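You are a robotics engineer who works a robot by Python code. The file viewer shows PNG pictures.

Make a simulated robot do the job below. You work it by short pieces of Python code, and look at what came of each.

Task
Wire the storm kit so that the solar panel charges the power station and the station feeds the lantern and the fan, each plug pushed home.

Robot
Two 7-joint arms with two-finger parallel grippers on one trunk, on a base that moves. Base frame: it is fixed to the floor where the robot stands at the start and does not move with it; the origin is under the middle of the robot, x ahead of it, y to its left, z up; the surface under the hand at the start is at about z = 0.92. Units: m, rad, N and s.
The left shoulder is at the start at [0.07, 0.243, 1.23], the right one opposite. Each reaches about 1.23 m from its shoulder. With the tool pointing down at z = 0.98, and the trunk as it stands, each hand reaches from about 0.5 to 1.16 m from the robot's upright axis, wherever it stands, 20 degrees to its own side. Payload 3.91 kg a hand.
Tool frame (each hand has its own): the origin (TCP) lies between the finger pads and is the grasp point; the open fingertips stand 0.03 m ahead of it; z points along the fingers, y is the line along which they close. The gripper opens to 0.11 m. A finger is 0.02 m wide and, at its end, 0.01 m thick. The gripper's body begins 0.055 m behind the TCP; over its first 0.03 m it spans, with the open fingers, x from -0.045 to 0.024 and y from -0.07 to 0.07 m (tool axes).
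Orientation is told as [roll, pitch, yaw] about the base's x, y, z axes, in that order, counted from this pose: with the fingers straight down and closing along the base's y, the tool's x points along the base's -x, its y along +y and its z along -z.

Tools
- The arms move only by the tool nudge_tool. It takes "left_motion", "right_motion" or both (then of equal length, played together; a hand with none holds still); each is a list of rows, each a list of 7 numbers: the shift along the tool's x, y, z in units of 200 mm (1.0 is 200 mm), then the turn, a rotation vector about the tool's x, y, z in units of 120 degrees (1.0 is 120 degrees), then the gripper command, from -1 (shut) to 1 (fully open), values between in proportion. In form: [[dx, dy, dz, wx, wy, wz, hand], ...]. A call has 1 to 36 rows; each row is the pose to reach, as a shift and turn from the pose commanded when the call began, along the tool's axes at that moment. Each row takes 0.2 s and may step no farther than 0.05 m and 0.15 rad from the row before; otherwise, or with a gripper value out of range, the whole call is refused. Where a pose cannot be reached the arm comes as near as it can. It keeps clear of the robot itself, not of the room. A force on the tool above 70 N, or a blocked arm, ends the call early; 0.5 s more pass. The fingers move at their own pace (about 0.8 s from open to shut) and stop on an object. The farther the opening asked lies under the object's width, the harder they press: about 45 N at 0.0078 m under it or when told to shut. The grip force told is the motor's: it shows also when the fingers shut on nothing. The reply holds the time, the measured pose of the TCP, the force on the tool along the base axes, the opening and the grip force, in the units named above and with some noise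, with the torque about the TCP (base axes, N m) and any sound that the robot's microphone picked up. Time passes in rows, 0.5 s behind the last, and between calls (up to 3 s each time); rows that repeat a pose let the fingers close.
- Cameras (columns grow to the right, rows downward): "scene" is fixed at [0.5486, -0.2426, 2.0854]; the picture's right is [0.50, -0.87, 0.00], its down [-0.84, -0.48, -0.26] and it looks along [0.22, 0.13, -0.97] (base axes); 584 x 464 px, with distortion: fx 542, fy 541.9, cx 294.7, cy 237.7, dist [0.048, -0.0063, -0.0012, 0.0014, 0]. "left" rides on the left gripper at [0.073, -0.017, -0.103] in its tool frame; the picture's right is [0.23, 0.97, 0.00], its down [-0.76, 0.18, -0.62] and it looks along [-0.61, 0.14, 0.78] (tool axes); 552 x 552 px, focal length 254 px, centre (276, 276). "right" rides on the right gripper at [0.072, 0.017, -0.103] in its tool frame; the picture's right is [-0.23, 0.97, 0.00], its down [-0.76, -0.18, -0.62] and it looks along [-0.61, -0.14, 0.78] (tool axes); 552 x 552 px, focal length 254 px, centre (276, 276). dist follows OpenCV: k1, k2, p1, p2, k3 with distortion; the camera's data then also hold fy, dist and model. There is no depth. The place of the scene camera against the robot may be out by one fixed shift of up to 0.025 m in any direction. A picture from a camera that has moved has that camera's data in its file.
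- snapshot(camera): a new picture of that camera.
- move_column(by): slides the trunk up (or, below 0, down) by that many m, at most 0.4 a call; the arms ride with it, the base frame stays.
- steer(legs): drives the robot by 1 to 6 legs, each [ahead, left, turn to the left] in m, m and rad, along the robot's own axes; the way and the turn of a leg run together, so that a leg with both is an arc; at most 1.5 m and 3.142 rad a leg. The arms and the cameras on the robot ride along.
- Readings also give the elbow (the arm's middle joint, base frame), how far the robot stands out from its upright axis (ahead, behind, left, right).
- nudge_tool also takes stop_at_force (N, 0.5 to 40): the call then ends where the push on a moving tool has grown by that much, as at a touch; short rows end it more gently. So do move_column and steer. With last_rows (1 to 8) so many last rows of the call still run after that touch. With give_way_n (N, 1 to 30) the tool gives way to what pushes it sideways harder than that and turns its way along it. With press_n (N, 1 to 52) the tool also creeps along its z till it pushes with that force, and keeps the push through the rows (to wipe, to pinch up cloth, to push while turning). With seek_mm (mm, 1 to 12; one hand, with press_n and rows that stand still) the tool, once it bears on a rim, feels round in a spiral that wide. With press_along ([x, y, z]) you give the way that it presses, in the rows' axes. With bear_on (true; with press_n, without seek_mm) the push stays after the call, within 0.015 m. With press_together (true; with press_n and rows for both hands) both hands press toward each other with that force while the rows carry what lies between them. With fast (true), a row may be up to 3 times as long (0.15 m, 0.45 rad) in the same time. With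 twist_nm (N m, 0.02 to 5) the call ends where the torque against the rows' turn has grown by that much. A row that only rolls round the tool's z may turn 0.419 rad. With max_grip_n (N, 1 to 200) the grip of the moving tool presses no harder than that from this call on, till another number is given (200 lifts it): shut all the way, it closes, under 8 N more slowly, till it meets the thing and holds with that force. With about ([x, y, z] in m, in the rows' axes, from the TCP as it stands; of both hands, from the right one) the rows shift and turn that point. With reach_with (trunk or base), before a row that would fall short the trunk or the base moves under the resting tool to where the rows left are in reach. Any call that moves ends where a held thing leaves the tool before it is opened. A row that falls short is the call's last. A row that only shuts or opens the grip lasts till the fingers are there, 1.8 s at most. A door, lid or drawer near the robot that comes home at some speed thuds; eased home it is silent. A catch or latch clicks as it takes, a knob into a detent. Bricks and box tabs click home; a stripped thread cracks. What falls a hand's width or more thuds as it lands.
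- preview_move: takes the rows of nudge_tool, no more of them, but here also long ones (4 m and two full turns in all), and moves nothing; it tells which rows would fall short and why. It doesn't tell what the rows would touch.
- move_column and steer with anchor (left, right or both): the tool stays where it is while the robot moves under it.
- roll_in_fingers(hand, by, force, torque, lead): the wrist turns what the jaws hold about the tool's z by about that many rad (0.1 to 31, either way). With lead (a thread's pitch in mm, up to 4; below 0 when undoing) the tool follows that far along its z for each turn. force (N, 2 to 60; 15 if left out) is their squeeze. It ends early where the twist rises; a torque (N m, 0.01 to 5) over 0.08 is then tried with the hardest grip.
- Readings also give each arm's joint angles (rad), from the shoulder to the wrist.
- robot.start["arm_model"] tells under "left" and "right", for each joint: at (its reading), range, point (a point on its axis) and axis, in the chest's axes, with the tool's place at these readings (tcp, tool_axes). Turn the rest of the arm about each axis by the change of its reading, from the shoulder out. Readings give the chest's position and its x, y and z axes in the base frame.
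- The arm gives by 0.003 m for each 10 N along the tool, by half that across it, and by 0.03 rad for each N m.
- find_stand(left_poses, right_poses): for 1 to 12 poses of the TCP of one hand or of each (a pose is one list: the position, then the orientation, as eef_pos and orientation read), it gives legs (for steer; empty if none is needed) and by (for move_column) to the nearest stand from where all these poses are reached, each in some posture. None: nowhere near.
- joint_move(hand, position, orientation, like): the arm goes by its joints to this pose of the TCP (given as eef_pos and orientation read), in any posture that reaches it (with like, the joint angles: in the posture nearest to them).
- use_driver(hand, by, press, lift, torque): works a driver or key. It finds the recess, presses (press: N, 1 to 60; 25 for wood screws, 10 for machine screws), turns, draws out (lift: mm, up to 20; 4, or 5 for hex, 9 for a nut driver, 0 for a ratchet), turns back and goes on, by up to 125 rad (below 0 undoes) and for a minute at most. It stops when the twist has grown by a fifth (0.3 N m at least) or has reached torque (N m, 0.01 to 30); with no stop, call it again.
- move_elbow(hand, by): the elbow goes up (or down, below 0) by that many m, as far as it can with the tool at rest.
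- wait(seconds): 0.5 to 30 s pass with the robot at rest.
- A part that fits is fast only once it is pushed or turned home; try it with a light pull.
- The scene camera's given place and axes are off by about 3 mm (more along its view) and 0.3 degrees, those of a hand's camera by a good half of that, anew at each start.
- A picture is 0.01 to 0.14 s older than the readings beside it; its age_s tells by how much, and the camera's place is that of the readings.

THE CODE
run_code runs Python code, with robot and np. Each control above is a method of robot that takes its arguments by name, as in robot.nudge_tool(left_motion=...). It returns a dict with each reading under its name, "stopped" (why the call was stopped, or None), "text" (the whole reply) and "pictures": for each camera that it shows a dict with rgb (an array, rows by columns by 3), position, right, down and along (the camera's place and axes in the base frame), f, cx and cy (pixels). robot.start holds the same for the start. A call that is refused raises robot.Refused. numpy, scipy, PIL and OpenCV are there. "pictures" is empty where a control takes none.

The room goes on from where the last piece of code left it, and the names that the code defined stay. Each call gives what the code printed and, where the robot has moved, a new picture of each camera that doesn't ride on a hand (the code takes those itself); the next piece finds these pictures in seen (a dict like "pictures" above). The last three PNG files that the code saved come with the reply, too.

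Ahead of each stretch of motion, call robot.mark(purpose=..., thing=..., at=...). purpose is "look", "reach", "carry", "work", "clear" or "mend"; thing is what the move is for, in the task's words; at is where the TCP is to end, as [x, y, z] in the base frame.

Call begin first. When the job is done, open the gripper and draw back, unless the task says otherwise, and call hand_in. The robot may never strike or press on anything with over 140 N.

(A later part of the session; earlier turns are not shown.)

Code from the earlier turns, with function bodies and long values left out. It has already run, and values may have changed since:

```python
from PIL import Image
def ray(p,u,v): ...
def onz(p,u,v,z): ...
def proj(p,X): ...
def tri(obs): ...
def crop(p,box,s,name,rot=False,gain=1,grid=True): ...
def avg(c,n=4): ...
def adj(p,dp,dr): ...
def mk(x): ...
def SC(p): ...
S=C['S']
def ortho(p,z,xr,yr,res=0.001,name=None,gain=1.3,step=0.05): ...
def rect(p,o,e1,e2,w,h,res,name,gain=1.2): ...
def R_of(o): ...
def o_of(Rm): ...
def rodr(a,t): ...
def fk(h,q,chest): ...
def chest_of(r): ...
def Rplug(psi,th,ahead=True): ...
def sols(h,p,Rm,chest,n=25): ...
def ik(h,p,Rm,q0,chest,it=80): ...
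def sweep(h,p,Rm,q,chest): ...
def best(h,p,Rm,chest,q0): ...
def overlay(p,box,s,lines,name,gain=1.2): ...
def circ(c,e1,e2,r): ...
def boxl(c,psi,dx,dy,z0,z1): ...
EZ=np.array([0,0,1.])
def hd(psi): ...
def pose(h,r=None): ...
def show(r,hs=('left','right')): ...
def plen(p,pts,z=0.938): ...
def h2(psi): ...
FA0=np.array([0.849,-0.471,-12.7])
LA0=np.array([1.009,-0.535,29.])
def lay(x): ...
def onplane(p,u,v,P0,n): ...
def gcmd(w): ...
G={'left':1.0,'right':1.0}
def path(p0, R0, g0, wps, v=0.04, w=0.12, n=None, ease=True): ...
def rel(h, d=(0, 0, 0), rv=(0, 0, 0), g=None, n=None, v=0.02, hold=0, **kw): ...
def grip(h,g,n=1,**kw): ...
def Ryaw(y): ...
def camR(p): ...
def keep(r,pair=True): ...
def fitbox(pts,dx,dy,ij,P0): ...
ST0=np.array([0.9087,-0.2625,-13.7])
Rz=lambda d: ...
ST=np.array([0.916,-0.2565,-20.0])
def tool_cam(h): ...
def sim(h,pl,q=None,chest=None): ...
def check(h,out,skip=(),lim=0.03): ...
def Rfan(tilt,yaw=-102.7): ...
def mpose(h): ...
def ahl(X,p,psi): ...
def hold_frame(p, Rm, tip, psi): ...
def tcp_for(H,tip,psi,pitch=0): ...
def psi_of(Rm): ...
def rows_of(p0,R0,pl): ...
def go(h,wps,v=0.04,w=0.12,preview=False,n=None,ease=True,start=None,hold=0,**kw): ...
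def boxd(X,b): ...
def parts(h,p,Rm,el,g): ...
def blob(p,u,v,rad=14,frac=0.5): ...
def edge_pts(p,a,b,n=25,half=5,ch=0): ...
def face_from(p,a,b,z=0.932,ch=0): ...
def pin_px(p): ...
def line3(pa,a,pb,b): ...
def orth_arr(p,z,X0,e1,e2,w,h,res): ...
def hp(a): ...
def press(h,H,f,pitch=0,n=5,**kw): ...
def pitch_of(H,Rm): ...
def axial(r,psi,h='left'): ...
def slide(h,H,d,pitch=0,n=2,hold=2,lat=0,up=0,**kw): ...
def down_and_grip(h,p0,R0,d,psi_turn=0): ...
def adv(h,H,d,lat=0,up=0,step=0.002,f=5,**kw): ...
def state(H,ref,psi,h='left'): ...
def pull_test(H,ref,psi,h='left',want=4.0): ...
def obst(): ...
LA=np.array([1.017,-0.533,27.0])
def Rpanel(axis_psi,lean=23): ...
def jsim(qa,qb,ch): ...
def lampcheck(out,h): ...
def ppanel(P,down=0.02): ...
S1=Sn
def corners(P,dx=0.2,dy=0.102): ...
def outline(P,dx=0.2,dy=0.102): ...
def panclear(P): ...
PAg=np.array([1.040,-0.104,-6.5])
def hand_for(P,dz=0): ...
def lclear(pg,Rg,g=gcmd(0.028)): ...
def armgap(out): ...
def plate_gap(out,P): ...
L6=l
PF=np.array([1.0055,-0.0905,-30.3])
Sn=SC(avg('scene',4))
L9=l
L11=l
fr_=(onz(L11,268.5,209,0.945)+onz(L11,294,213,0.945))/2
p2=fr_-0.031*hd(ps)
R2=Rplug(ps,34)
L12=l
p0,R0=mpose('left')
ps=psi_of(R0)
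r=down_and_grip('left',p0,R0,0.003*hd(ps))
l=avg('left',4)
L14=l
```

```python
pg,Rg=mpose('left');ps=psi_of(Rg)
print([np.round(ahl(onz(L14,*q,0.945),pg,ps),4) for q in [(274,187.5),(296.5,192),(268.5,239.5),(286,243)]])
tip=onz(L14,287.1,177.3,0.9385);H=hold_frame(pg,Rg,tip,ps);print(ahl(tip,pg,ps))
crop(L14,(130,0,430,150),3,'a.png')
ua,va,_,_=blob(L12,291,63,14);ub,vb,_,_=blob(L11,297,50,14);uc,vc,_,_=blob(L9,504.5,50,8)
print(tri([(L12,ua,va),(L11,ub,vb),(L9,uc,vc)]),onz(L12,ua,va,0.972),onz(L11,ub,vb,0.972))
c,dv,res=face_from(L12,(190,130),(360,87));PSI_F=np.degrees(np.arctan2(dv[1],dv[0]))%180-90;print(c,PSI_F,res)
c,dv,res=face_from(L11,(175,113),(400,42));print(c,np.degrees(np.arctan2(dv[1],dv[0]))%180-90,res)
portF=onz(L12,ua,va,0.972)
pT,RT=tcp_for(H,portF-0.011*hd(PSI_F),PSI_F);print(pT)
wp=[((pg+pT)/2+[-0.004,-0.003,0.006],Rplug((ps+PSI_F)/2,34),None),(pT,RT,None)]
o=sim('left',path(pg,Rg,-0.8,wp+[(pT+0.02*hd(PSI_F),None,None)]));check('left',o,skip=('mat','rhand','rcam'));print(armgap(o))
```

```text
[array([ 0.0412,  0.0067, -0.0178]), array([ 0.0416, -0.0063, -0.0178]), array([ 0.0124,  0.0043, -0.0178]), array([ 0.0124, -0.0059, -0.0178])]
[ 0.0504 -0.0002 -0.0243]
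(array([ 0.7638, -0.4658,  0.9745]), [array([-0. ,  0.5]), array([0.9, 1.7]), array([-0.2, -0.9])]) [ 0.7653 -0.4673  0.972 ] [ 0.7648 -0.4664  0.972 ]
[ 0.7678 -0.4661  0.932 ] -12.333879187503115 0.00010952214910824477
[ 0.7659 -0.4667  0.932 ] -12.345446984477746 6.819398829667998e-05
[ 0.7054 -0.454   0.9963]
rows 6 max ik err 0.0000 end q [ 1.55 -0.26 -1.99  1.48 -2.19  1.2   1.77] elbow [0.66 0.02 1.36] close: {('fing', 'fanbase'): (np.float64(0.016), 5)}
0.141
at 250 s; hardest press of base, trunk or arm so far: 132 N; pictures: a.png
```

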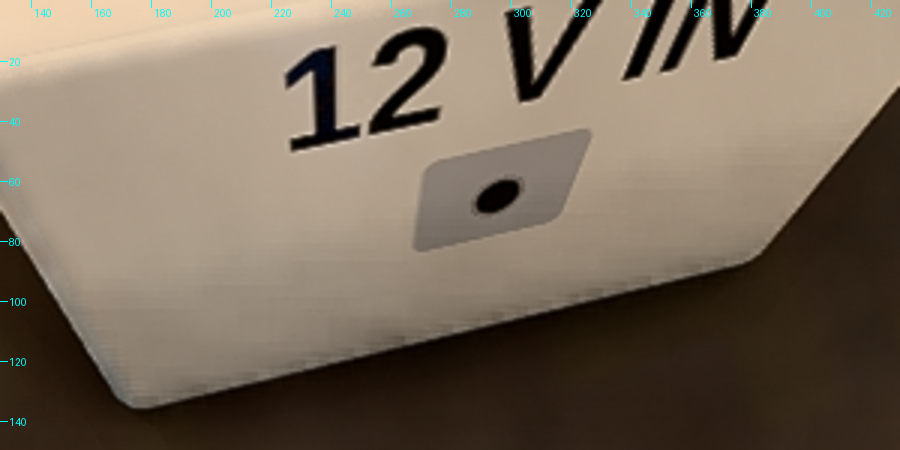

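```python
robot.mark(purpose='carry',thing='blue plug to the fan 12 V IN port',at=[float(x) for x in pT])
r=go('left',wp,start=(pg,Rg),v=0.015,w=0.1);show(r)
l=avg('left',4);crop(l,(220,100,360,260),6,'a.png',gain=1.2);L15=l;state(H,portF,PSI_F)
```

```text
t 252.2 stopped: None
  left [ 0.7052 -0.4544  0.9963] [ -0.4  34.  167.3] F [0.3, 0.4, -0.6] T [-0.01, -0.03, 0.01] w 0.0118 gf 45.1 
     q [1.576, -0.26, -1.983, 1.55, -2.199, 1.241, 1.82] el [0.6573, 0.0274, 1.3647]
  right [ 0.8176 -0.4771  1.1596] [  -0.1    0.  -102.6] F [-1.7, -2.7, 8.8] T [-0.1, 0.0, 0.05] w 0.0439 gf 44.9 
     q [1.714, 1.148, -1.778, 1.857, -1.546, 1.478, -0.642] el [0.4047, -0.7633, 1.3986]
  | left joints allow a turn about the tool's z of: [4.887, -1.745]
  | hardest press of base, trunk or arm so far: 132 N
  | stops so far: 3, the hardest at 84 N
stop: None | F [ 0.2076  0.4549 -0.6   ] | tip-ref [-0.0101 -0.0003 -0.0011] | psi -12.4 pitch -0.0 []
at 252 s; hardest press of base, trunk or arm so far: 132 N; pictures: scene, a.png
```

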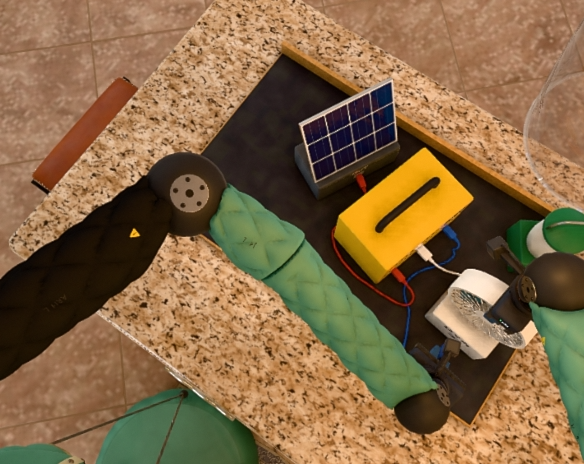

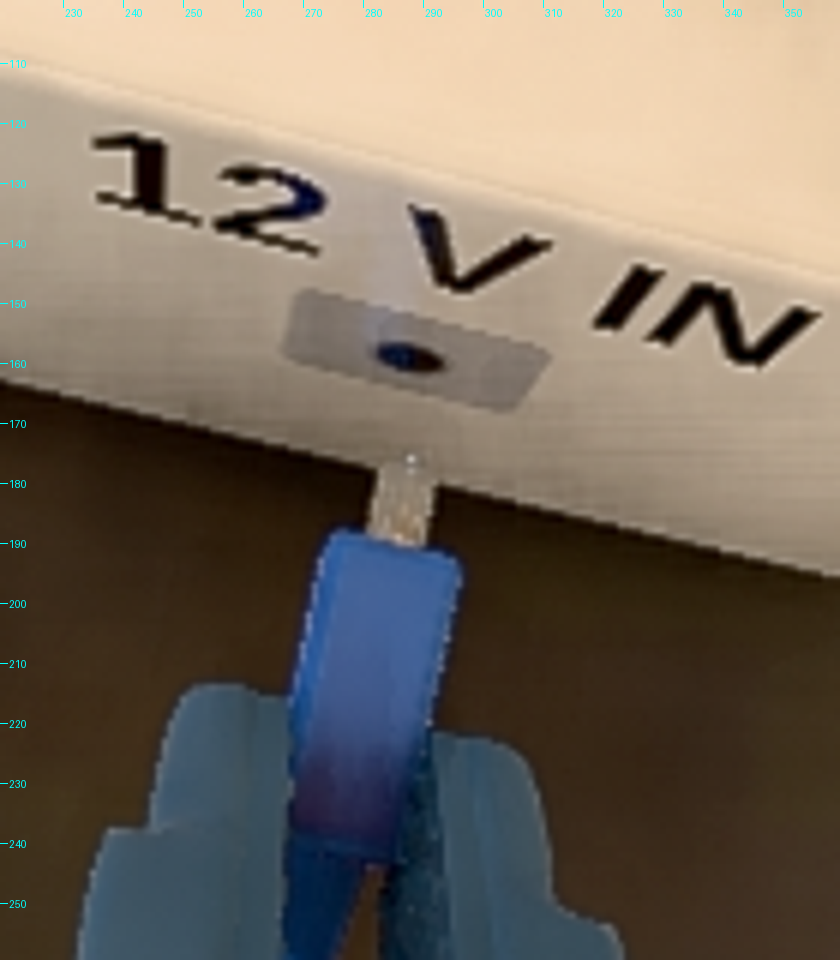

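```python
u7,v7,_,_=blob(L15,287.7,159,9);ud,vd,_,_=blob(L14,295,65,14);print(u7,v7)
print(tri([(L15,u7,v7),(L12,ua,va),(L14,ud,vd)]),tri([(L15,u7,v7),(L12,ua,va),(L14,ud,vd),(L11,ub,vb),(L9,uc,vc)]))
p0,R0=mpose('left');tipn=p0+R0@H['tip'];print(p0,tipn)
hole=onz(L15,u7,v7,0.972);print(hole,ahl(hole,tipn,PSI_F),proj(L15,np.array([tipn,tipn+0.011*hd(PSI_F)])))
c,dv,res=face_from(L15,(215,161),(270,174));c2,dv2,res2=face_from(L15,(300,181),(370,198));print(c,c2,np.degrees(np.arctan2(*(c-c2)[[1,0]]))-90)
```

```text
287.90821149344055 159.33963514289502
(array([ 0.7638, -0.4656,  0.9748]), [array([0.3, 0.7]), array([-0.4,  0.5]), array([-0.2, -1.4])]) (array([ 0.7638, -0.4657,  0.9746]), [array([0.4, 0.8]), array([-0.3,  0.6]), array([-0.2, -1.2]), array([0.5, 2. ]), array([-0.2, -0.8])])
[ 0.7062 -0.4545  0.9953] [ 0.7554 -0.4654  0.9709]
[ 0.7651 -0.4659  0.972 ] [0.0096 0.0016 0.0011] [[287.0898 177.2815]
 [290.6762 158.2579]]
[ 0.7726 -0.4399  0.932 ] [ 0.7579 -0.5088  0.932 ] -12.079176227842325
at 252 s; hardest press of base, trunk or arm so far: 132 N; pictures: none, as the robot has not moved
```

```python
portF=hole.copy()
robot.mark(purpose='work',thing='blue plug into the fan 12 V IN port',at=[float(x) for x in p0+0.019*hd(PSI_F)])
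r=adv('left',H,0.022,0.0016,0.0008,f=9);state(H,portF,PSI_F);print(r['right_force'],r['right_ft_torque'])
l=avg('left',3);crop(l,(220,130,360,270),6,'a.png',gain=1.2)
```

```text
stop: stopped in row 10 (left hand): the force on the tool changed by as muc | F [ 2.0484 -0.4734 -0.8   ] | tip-ref [ 0.0053 -0.0007  0.0001] | psi -12.5 pitch -0.1 []
[-1.2, -0.5, 9.9] [-0.09, 0.12, 0.01]
at 255 s; hardest press of base, trunk or arm so far: 132 N; pictures: scene, a.png
```

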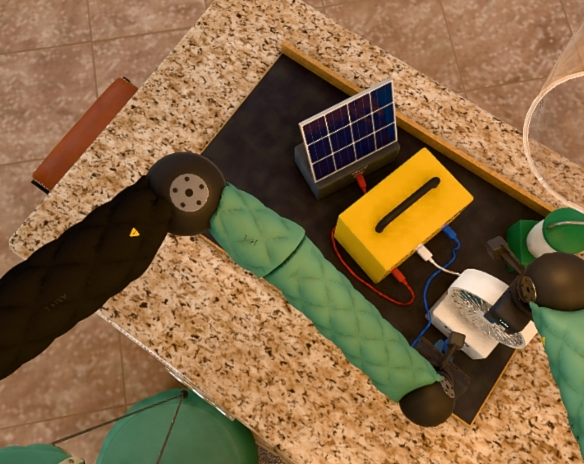

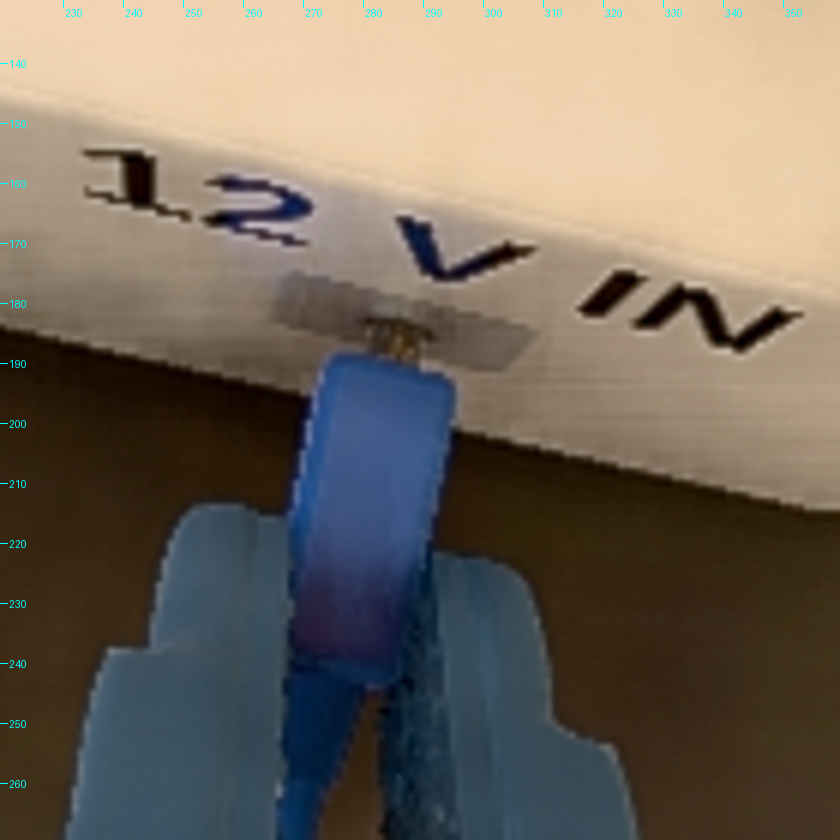

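```python
r=adv('left',H,0.012,0,0,f=15);state(H,portF,PSI_F);print(r['right_force'],r['right_ft_torque'])
l=avg('left',3);crop(l,(220,130,360,270),6,'a.png',gain=1.2)
```

```text
stop: stopped in row 6 (left hand): the force on the tool changed by as much | F [-1.2301  1.8806  0.7   ] | tip-ref [0.0083 0.     0.0006] | psi -12.1 pitch -0.2 ['heard: snap']
[-0.9, -1.5, 12.3] [0.07, 0.33, 0.13]
at 257 s; hardest press of base, trunk or arm so far: 132 N; pictures: scene, a.png
```

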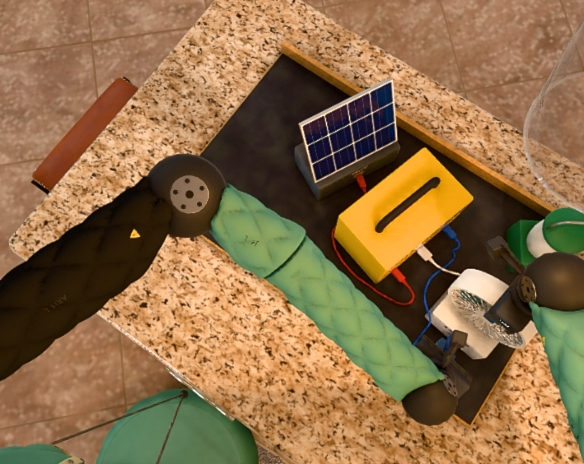

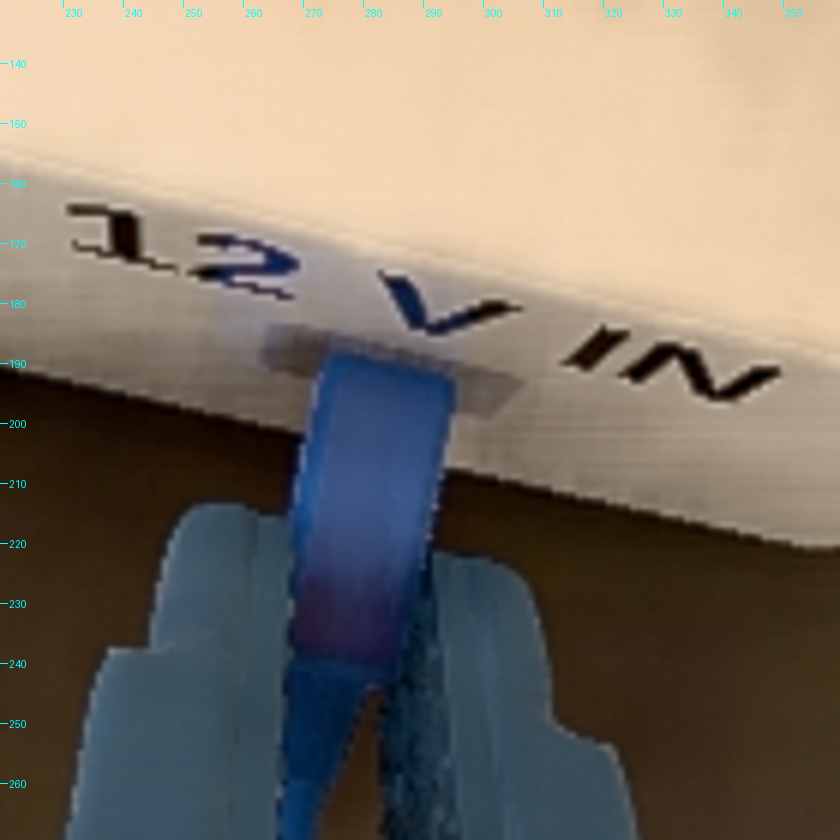

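```python
r=pull_test(H,portF,PSI_F,want=4.8);print(r['right_force'])
l=avg('left',3);crop(l,(220,130,360,270),6,'a.png',gain=1.2)
```

```text
stop: None | F [ 5.559  -1.5483 -0.9   ] | tip-ref [ 0.0088 -0.0006 -0.0003] | psi -12.5 pitch -0.4 []
[-0.7, -1.3, 10.2]
at 258 s; hardest press of base, trunk or arm so far: 132 N; pictures: scene, a.png
```

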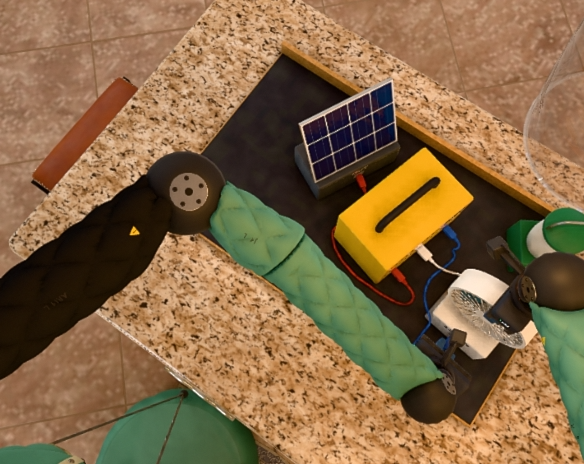

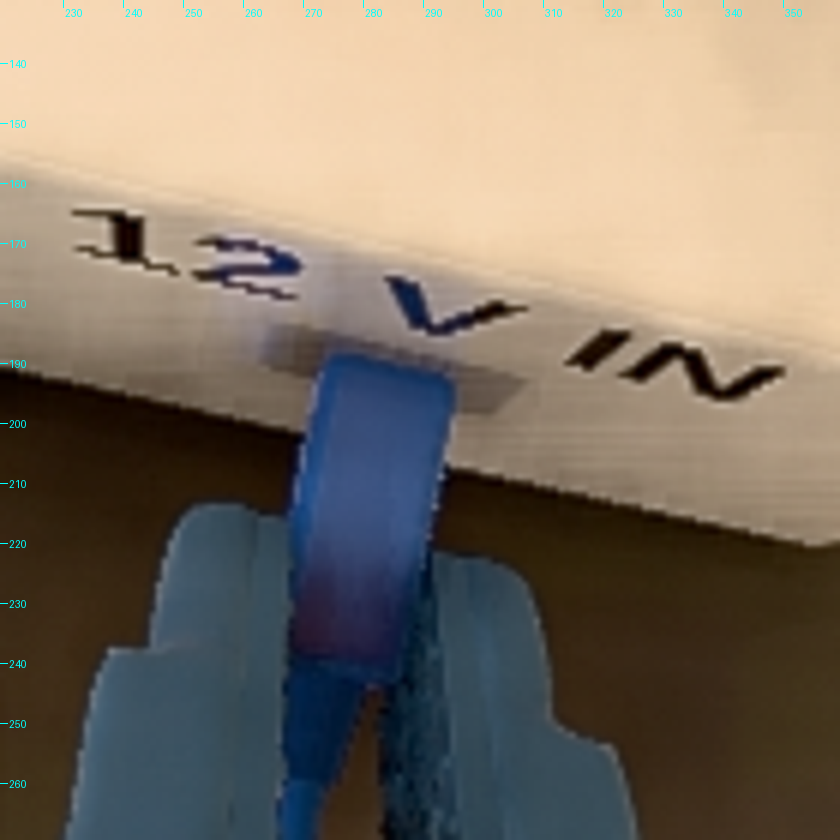

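```python
pl0,Rl0=mpose('left');pr0,Rr0_=mpose('right')
FA=np.array([0.8175,-0.4775,-12.4])
wl=[(pl0+[0,0,0.035]-0.008*hd(PSI_F),None,None),(np.array([0.665,-0.42,1.075]),None,gcmd(0.06)),(np.array([0.58,-0.27,1.12]),Rplug(-12,33),1.0)]
wr=[(np.array([0.805,-0.533,1.193]),None,None),(np.array([0.765,-0.605,1.212]),None,gcmd(0.09)),(np.array([0.62,-0.68,1.22]),None,1.0)]
PL=path(pl0,Rl0,gcmd(0.028),wl,n=13);PR=path(pr0,Rr0_,gcmd(0.075),wr,n=13);print(len(PL),len(PR))
ol=sim('left',PL);check('left',ol,skip=('mat','rhand','rcam'))
or_=sim('right',PR);check('right',or_,skip=('mat','rhand','rcam'));lampcheck(or_,'right')
print([tuple(np.round(x[2],2)) for x in or_[::3]]);print([tuple(np.round(x[3],3)) for x in or_[:8]])
print(robot.preview_move(left_motion=rows_of(pl0,Rl0,PL),right_motion=rows_of(pr0,Rr0_,PR))['text'][:400])
```

```text
13 13
rows 13 max ik err 0.0001 end q [ 1.74  0.03 -1.89  2.16 -2.15  1.43  2.03] elbow [0.68 0.17 1.46] close: {('fing', 'fanbase'): (np.float64(0.018), 0)}
rows 13 max ik err 0.0002 end q [ 1.82  1.65 -1.73  2.04 -1.55  1.67 -0.96] elbow [ 0.15 -0.84  1.36] close: {('fing', 'fanhead'): (np.float64(0.024), 1)}
lamp clearance if it hung as low as 1.46: (np.float64(0.06511057737510675), 1, np.float64(1.46))
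[(np.float64(0.41), np.float64(-0.77), np.float64(1.4)), (np.float64(0.36), np.float64(-0.79), np.float64(1.4)), (np.float64(0.29), np.float64(-0.82), np.float64(1.39)), (np.float64(0.22), np.float64(-0.83), np.float64(1.38)), (np.float64(0.15), np.float64(-0.84), np.float64(1.36))]
[(np.float64(0.817), np.float64(-0.486), np.float64(1.167)), (np.float64(0.813), np.float64(-0.505), np.float64(1.179)), (np.float64(0.807), np.float64(-0.528), np.float64(1.191)), (np.float64(0.798), np.float64(-0.552), np.float64(1.199)), (np.float64(0.785), np.float64(-0.578), np.float64(1.206)), (np.float64(0.77), np.float64(-0.6), np.float64(1.211)), (np.float64(0.752), np.float64(-0.617), np.float64(1.214)), (np.float64(0.732), np.float64(-0.633), np.float64(1.216))]
every row is in reach
at 258 s; hardest press of base, trunk or arm so far: 132 N; pictures: scene
```

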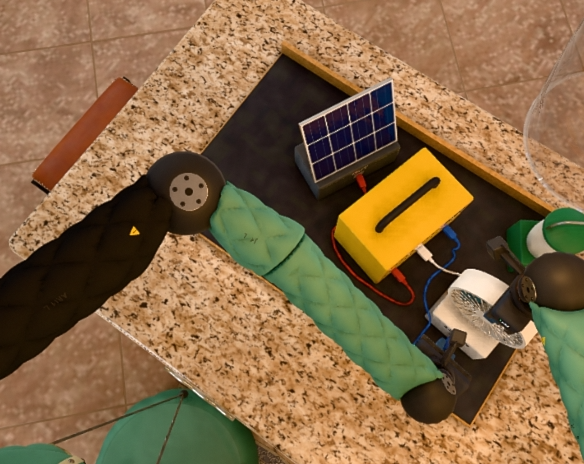

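```python
robot.mark(purpose='clear',thing='blue plug and fan',at=[0.58,-0.27,1.12])
G['left']=gcmd(0.028);G['right']=gcmd(0.075)
r=keep(robot.nudge_tool(left_motion=[[0,0,0,0,0,0,G['left']]]*2,right_motion=[[0,0,0,0,0,0,-1],[0,0,0,0,0,0,G['right']]]));show(r)
if r['left_gripper_width']>0.024 and r['right_gripper_width']>0.065:
    pl0,Rl0=mpose('left');pr0,Rr0_=mpose('right')
    PL=path(pl0,Rl0,G['left'],wl,n=13);PR=path(pr0,Rr0_,G['right'],wr,n=13)
    r=keep(robot.nudge_tool(left_motion=rows_of(pl0,Rl0,PL),right_motion=rows_of(pr0,Rr0_,PR)));G['left']=G['right']=1.0;show(r)
S3=SC(avg('scene',5));crop(S3,(270,60,584,400),3,'a.png',gain=1.2)
l=avg('left',3);crop(l,(0,0,552,400),2,'b.png',gain=1.3)
rr_=avg('right',3);crop(rr_,(0,0,552,400),2,'c.png',gain=1.3)
```

```text
t 259.9 stopped: None
  left [ 0.7238 -0.4556  0.9978] [  0.1  33.5 167.4] F [0.4, -0.6, -0.7] T [0.03, 0.0, -0.02] w 0.0277 gf 0.2 
     q [1.567, -0.251, -1.972, 1.518, -2.194, 1.22, 1.78] el [0.662, 0.0307, 1.3596]
  right [ 0.8165 -0.4787  1.151 ] [   0.    -0.1 -103. ] F [0.6, 0.3, 0.5] T [-0.03, 0.01, 0.02] w 0.0749 gf 0.1 
     q [1.705, 1.15, -1.78, 1.861, -1.553, 1.47, -0.634] el [0.4027, -0.7624, 1.3992]
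  | left joints allow a turn about the tool's z of: [4.887, -1.745]
  | right joints allow a turn about the tool's z of: [3.665, -2.269]
  | hardest press of base, trunk or arm so far: 132 N
  | stops so far: 3, the hardest at 84 N
t 263.6 stopped: None
  left [ 0.5756 -0.269   1.1198] [ -0.5  33.1 167.7] F [-0.1, 0.2, 0.0] T [0.0, 0.0, 0.01] w 0.1097 gf 0.0 
     q [1.751, 0.023, -1.881, 2.175, -2.145, 1.456, 2.04] el [0.68, 0.1776, 1.4564]
  right [ 0.62   -0.6806  1.2195] [   0.1    0.  -102.7] F [0.4, 0.3, 0.4] T [-0.01, 0.04, -0.03] w 0.1103 gf 0.0 
     q [1.761, 1.667, -1.656, 2.054, -1.548, 1.667, -0.949] el [0.1367, -0.8322, 1.3655]
  | left joints allow a turn about the tool's z of: [3.142, -1.571]
  | right joints allow a turn about the tool's z of: [3.84, -1.92]
  | hardest press of base, trunk or arm so far: 132 N
  | stops so far: 3, the hardest at 84 N
at 264 s; hardest press of base, trunk or arm so far: 132 N; pictures: scene, a.png, b.png, c.png
```

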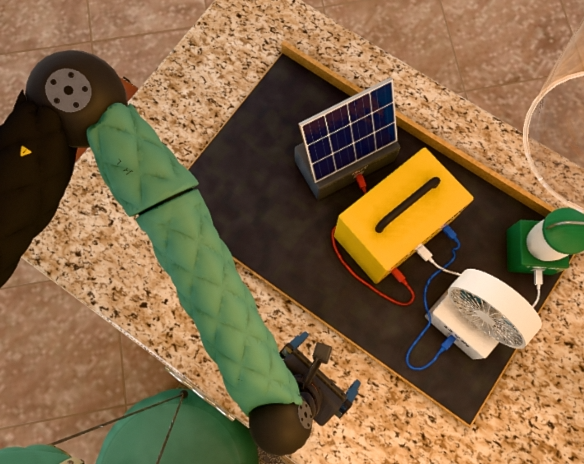

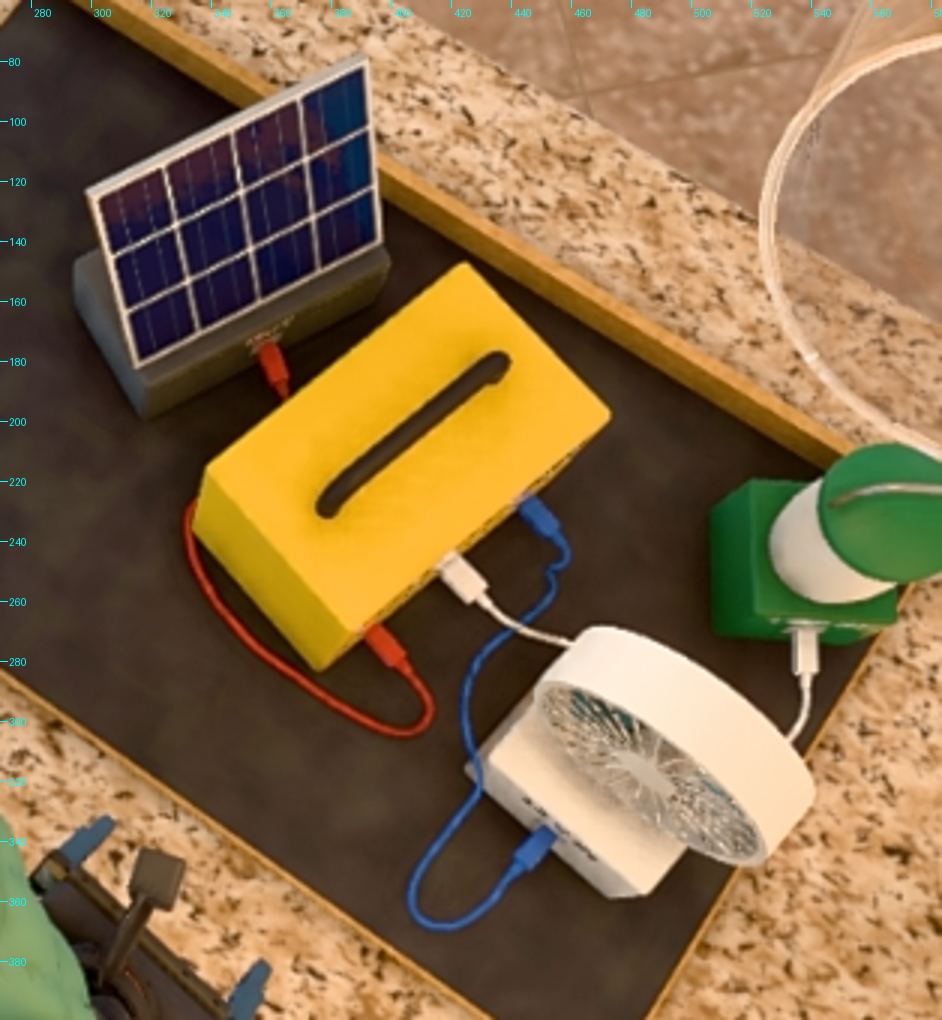

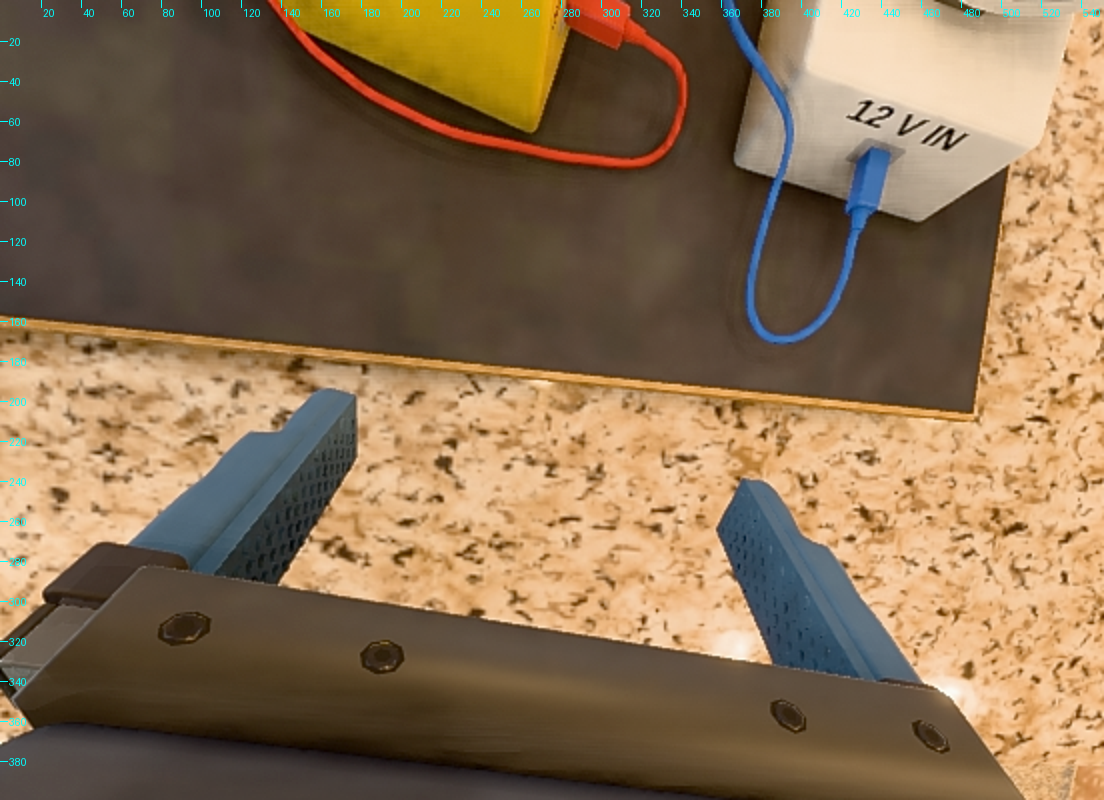

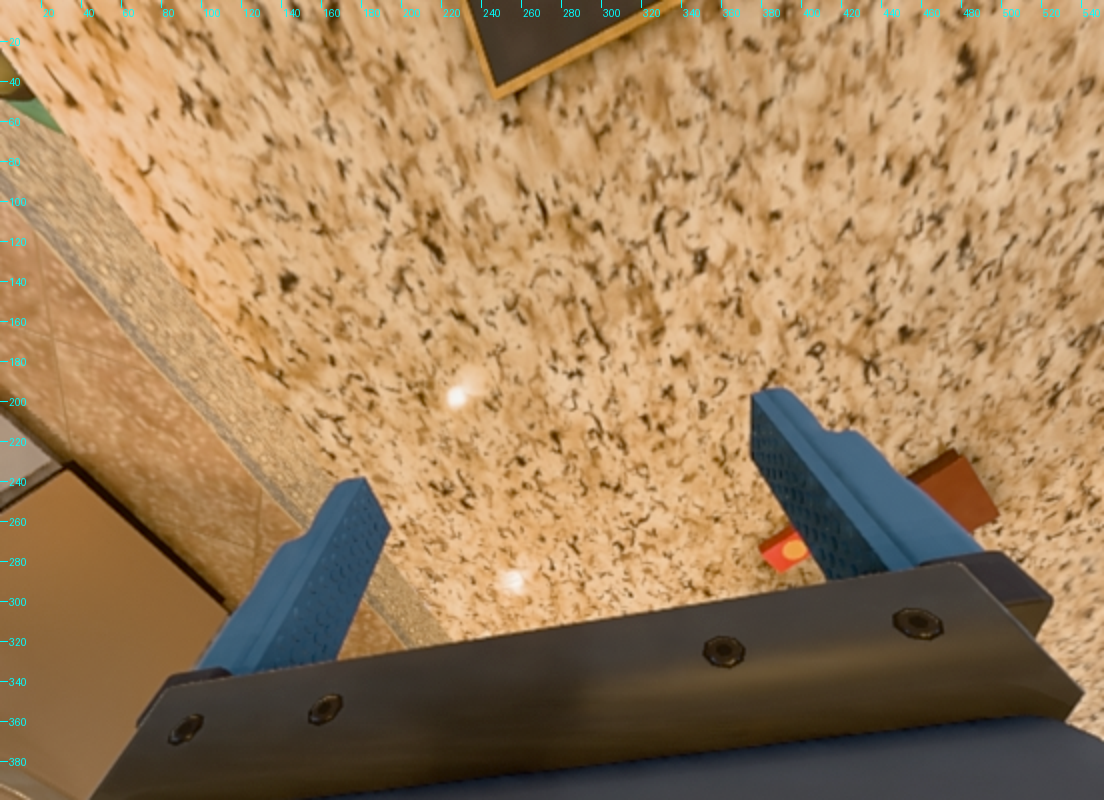

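```python
def tile(p,u,v,r=16,s=8):
    a=np.clip((p['rgb']/255.)**(1/1.3)*255,0,255).astype(np.uint8)
    return Image.fromarray(a).crop((u-r,v-r,u+r,v+r)).resize((2*r*s,2*r*s),Image.BICUBIC)
spots=[(397,274),(423,251),(448,231),(538,275),(360,180)]
im=Image.new('RGB',(256*5,512))
for i,(u,v) in enumerate(spots):
    im.paste(tile(S1 if i<4 else Sn,u,v),(256*i,0));im.paste(tile(S3,u,v),(256*i,256))
im.save('a.png')
def plate(P):
    n=hd(P[2]+90);a=hd(P[2]);c=np.r_[P[:2],0]
    return [c+s*0.1*a+o*n+z*EZ for s,o,z in((-1,0.026,1.153),(1,0.026,1.153),(1,-0.045,0.999),(-1,-0.045,0.999),(-1,0.026,1.153))]
def top(P,dx,dy,z): return np.c_[corners(P,dx,dy),np.full(4,z)][[0,1,2,3,0]]
overlay(S3,(270,40,584,380),3,[plate(PF),top(ST,0.22,0.14,1.085),top(FA,0.11,0.13,0.998),top(LA,0.09,0.09,0.998)],'b.png')
overlay(S,(270,40,584,380),3,[plate(PAg),top(ST0,0.22,0.14,1.085),top(FA0,0.11,0.13,0.998),top(LA0,0.09,0.09,0.998)],'c.png')
for n,a,b in (('panel',PAg,PF),('station',ST0,ST),('fan',FA0,FA),('lantern',LA0,LA)): print(n,round(float(np.linalg.norm(np.array(a[:2])-b[:2])),3),round(float(b[2]-a[2]),1))
```

```text
panel 0.037 -23.8
station 0.009 -6.3
fan 0.032 0.3
lantern 0.008 -2.0
at 264 s; hardest press of base, trunk or arm so far: 132 N; pictures: a.png, b.png, c.png
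```

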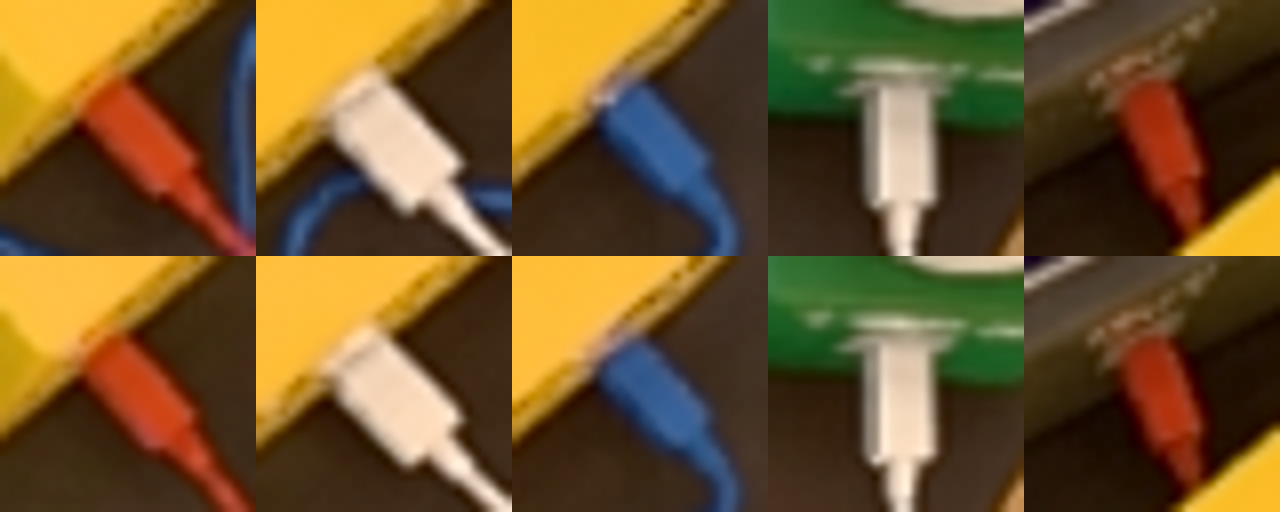

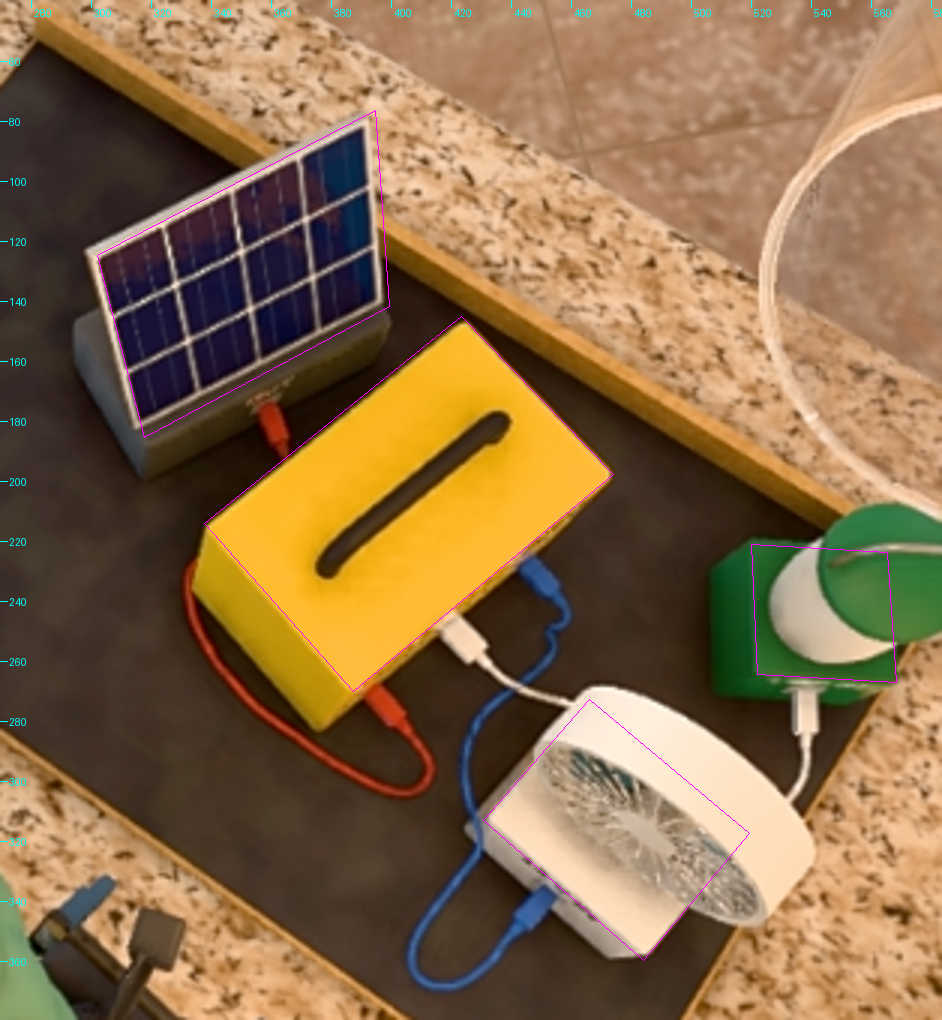

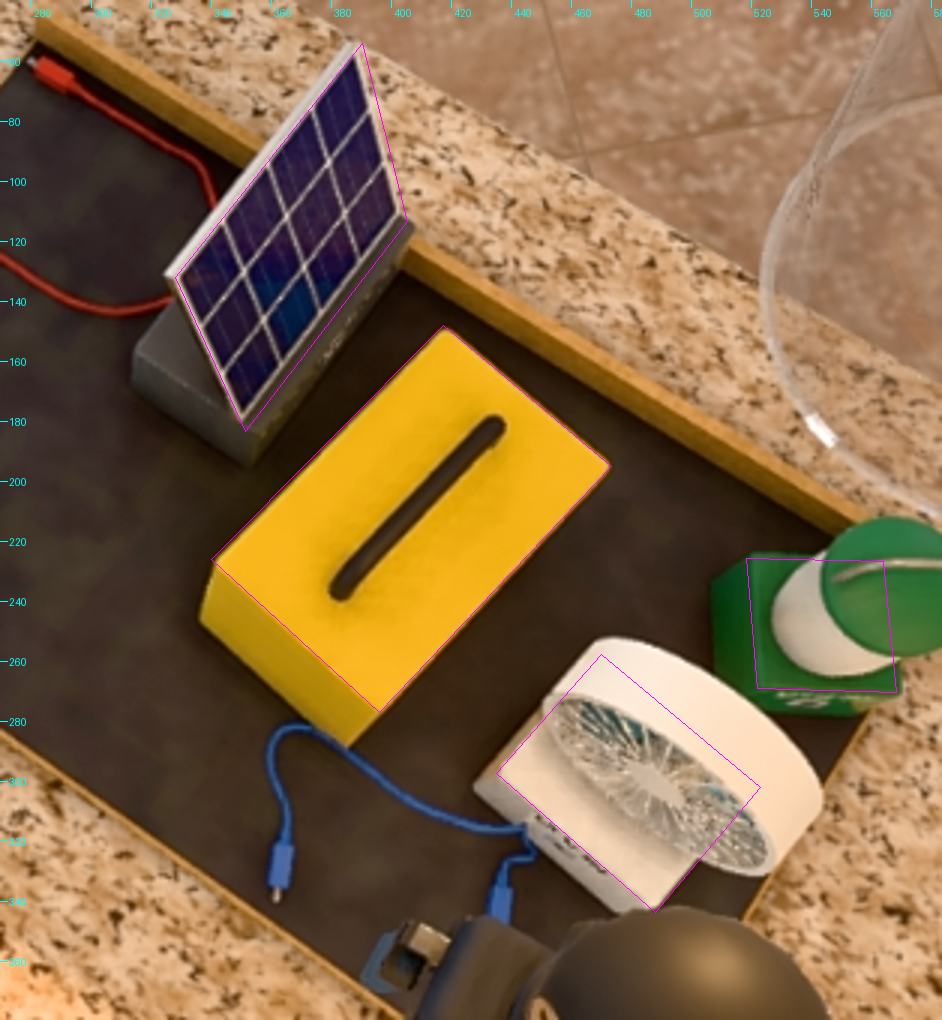

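Request:
hand_in()

```text
Handed in.
```

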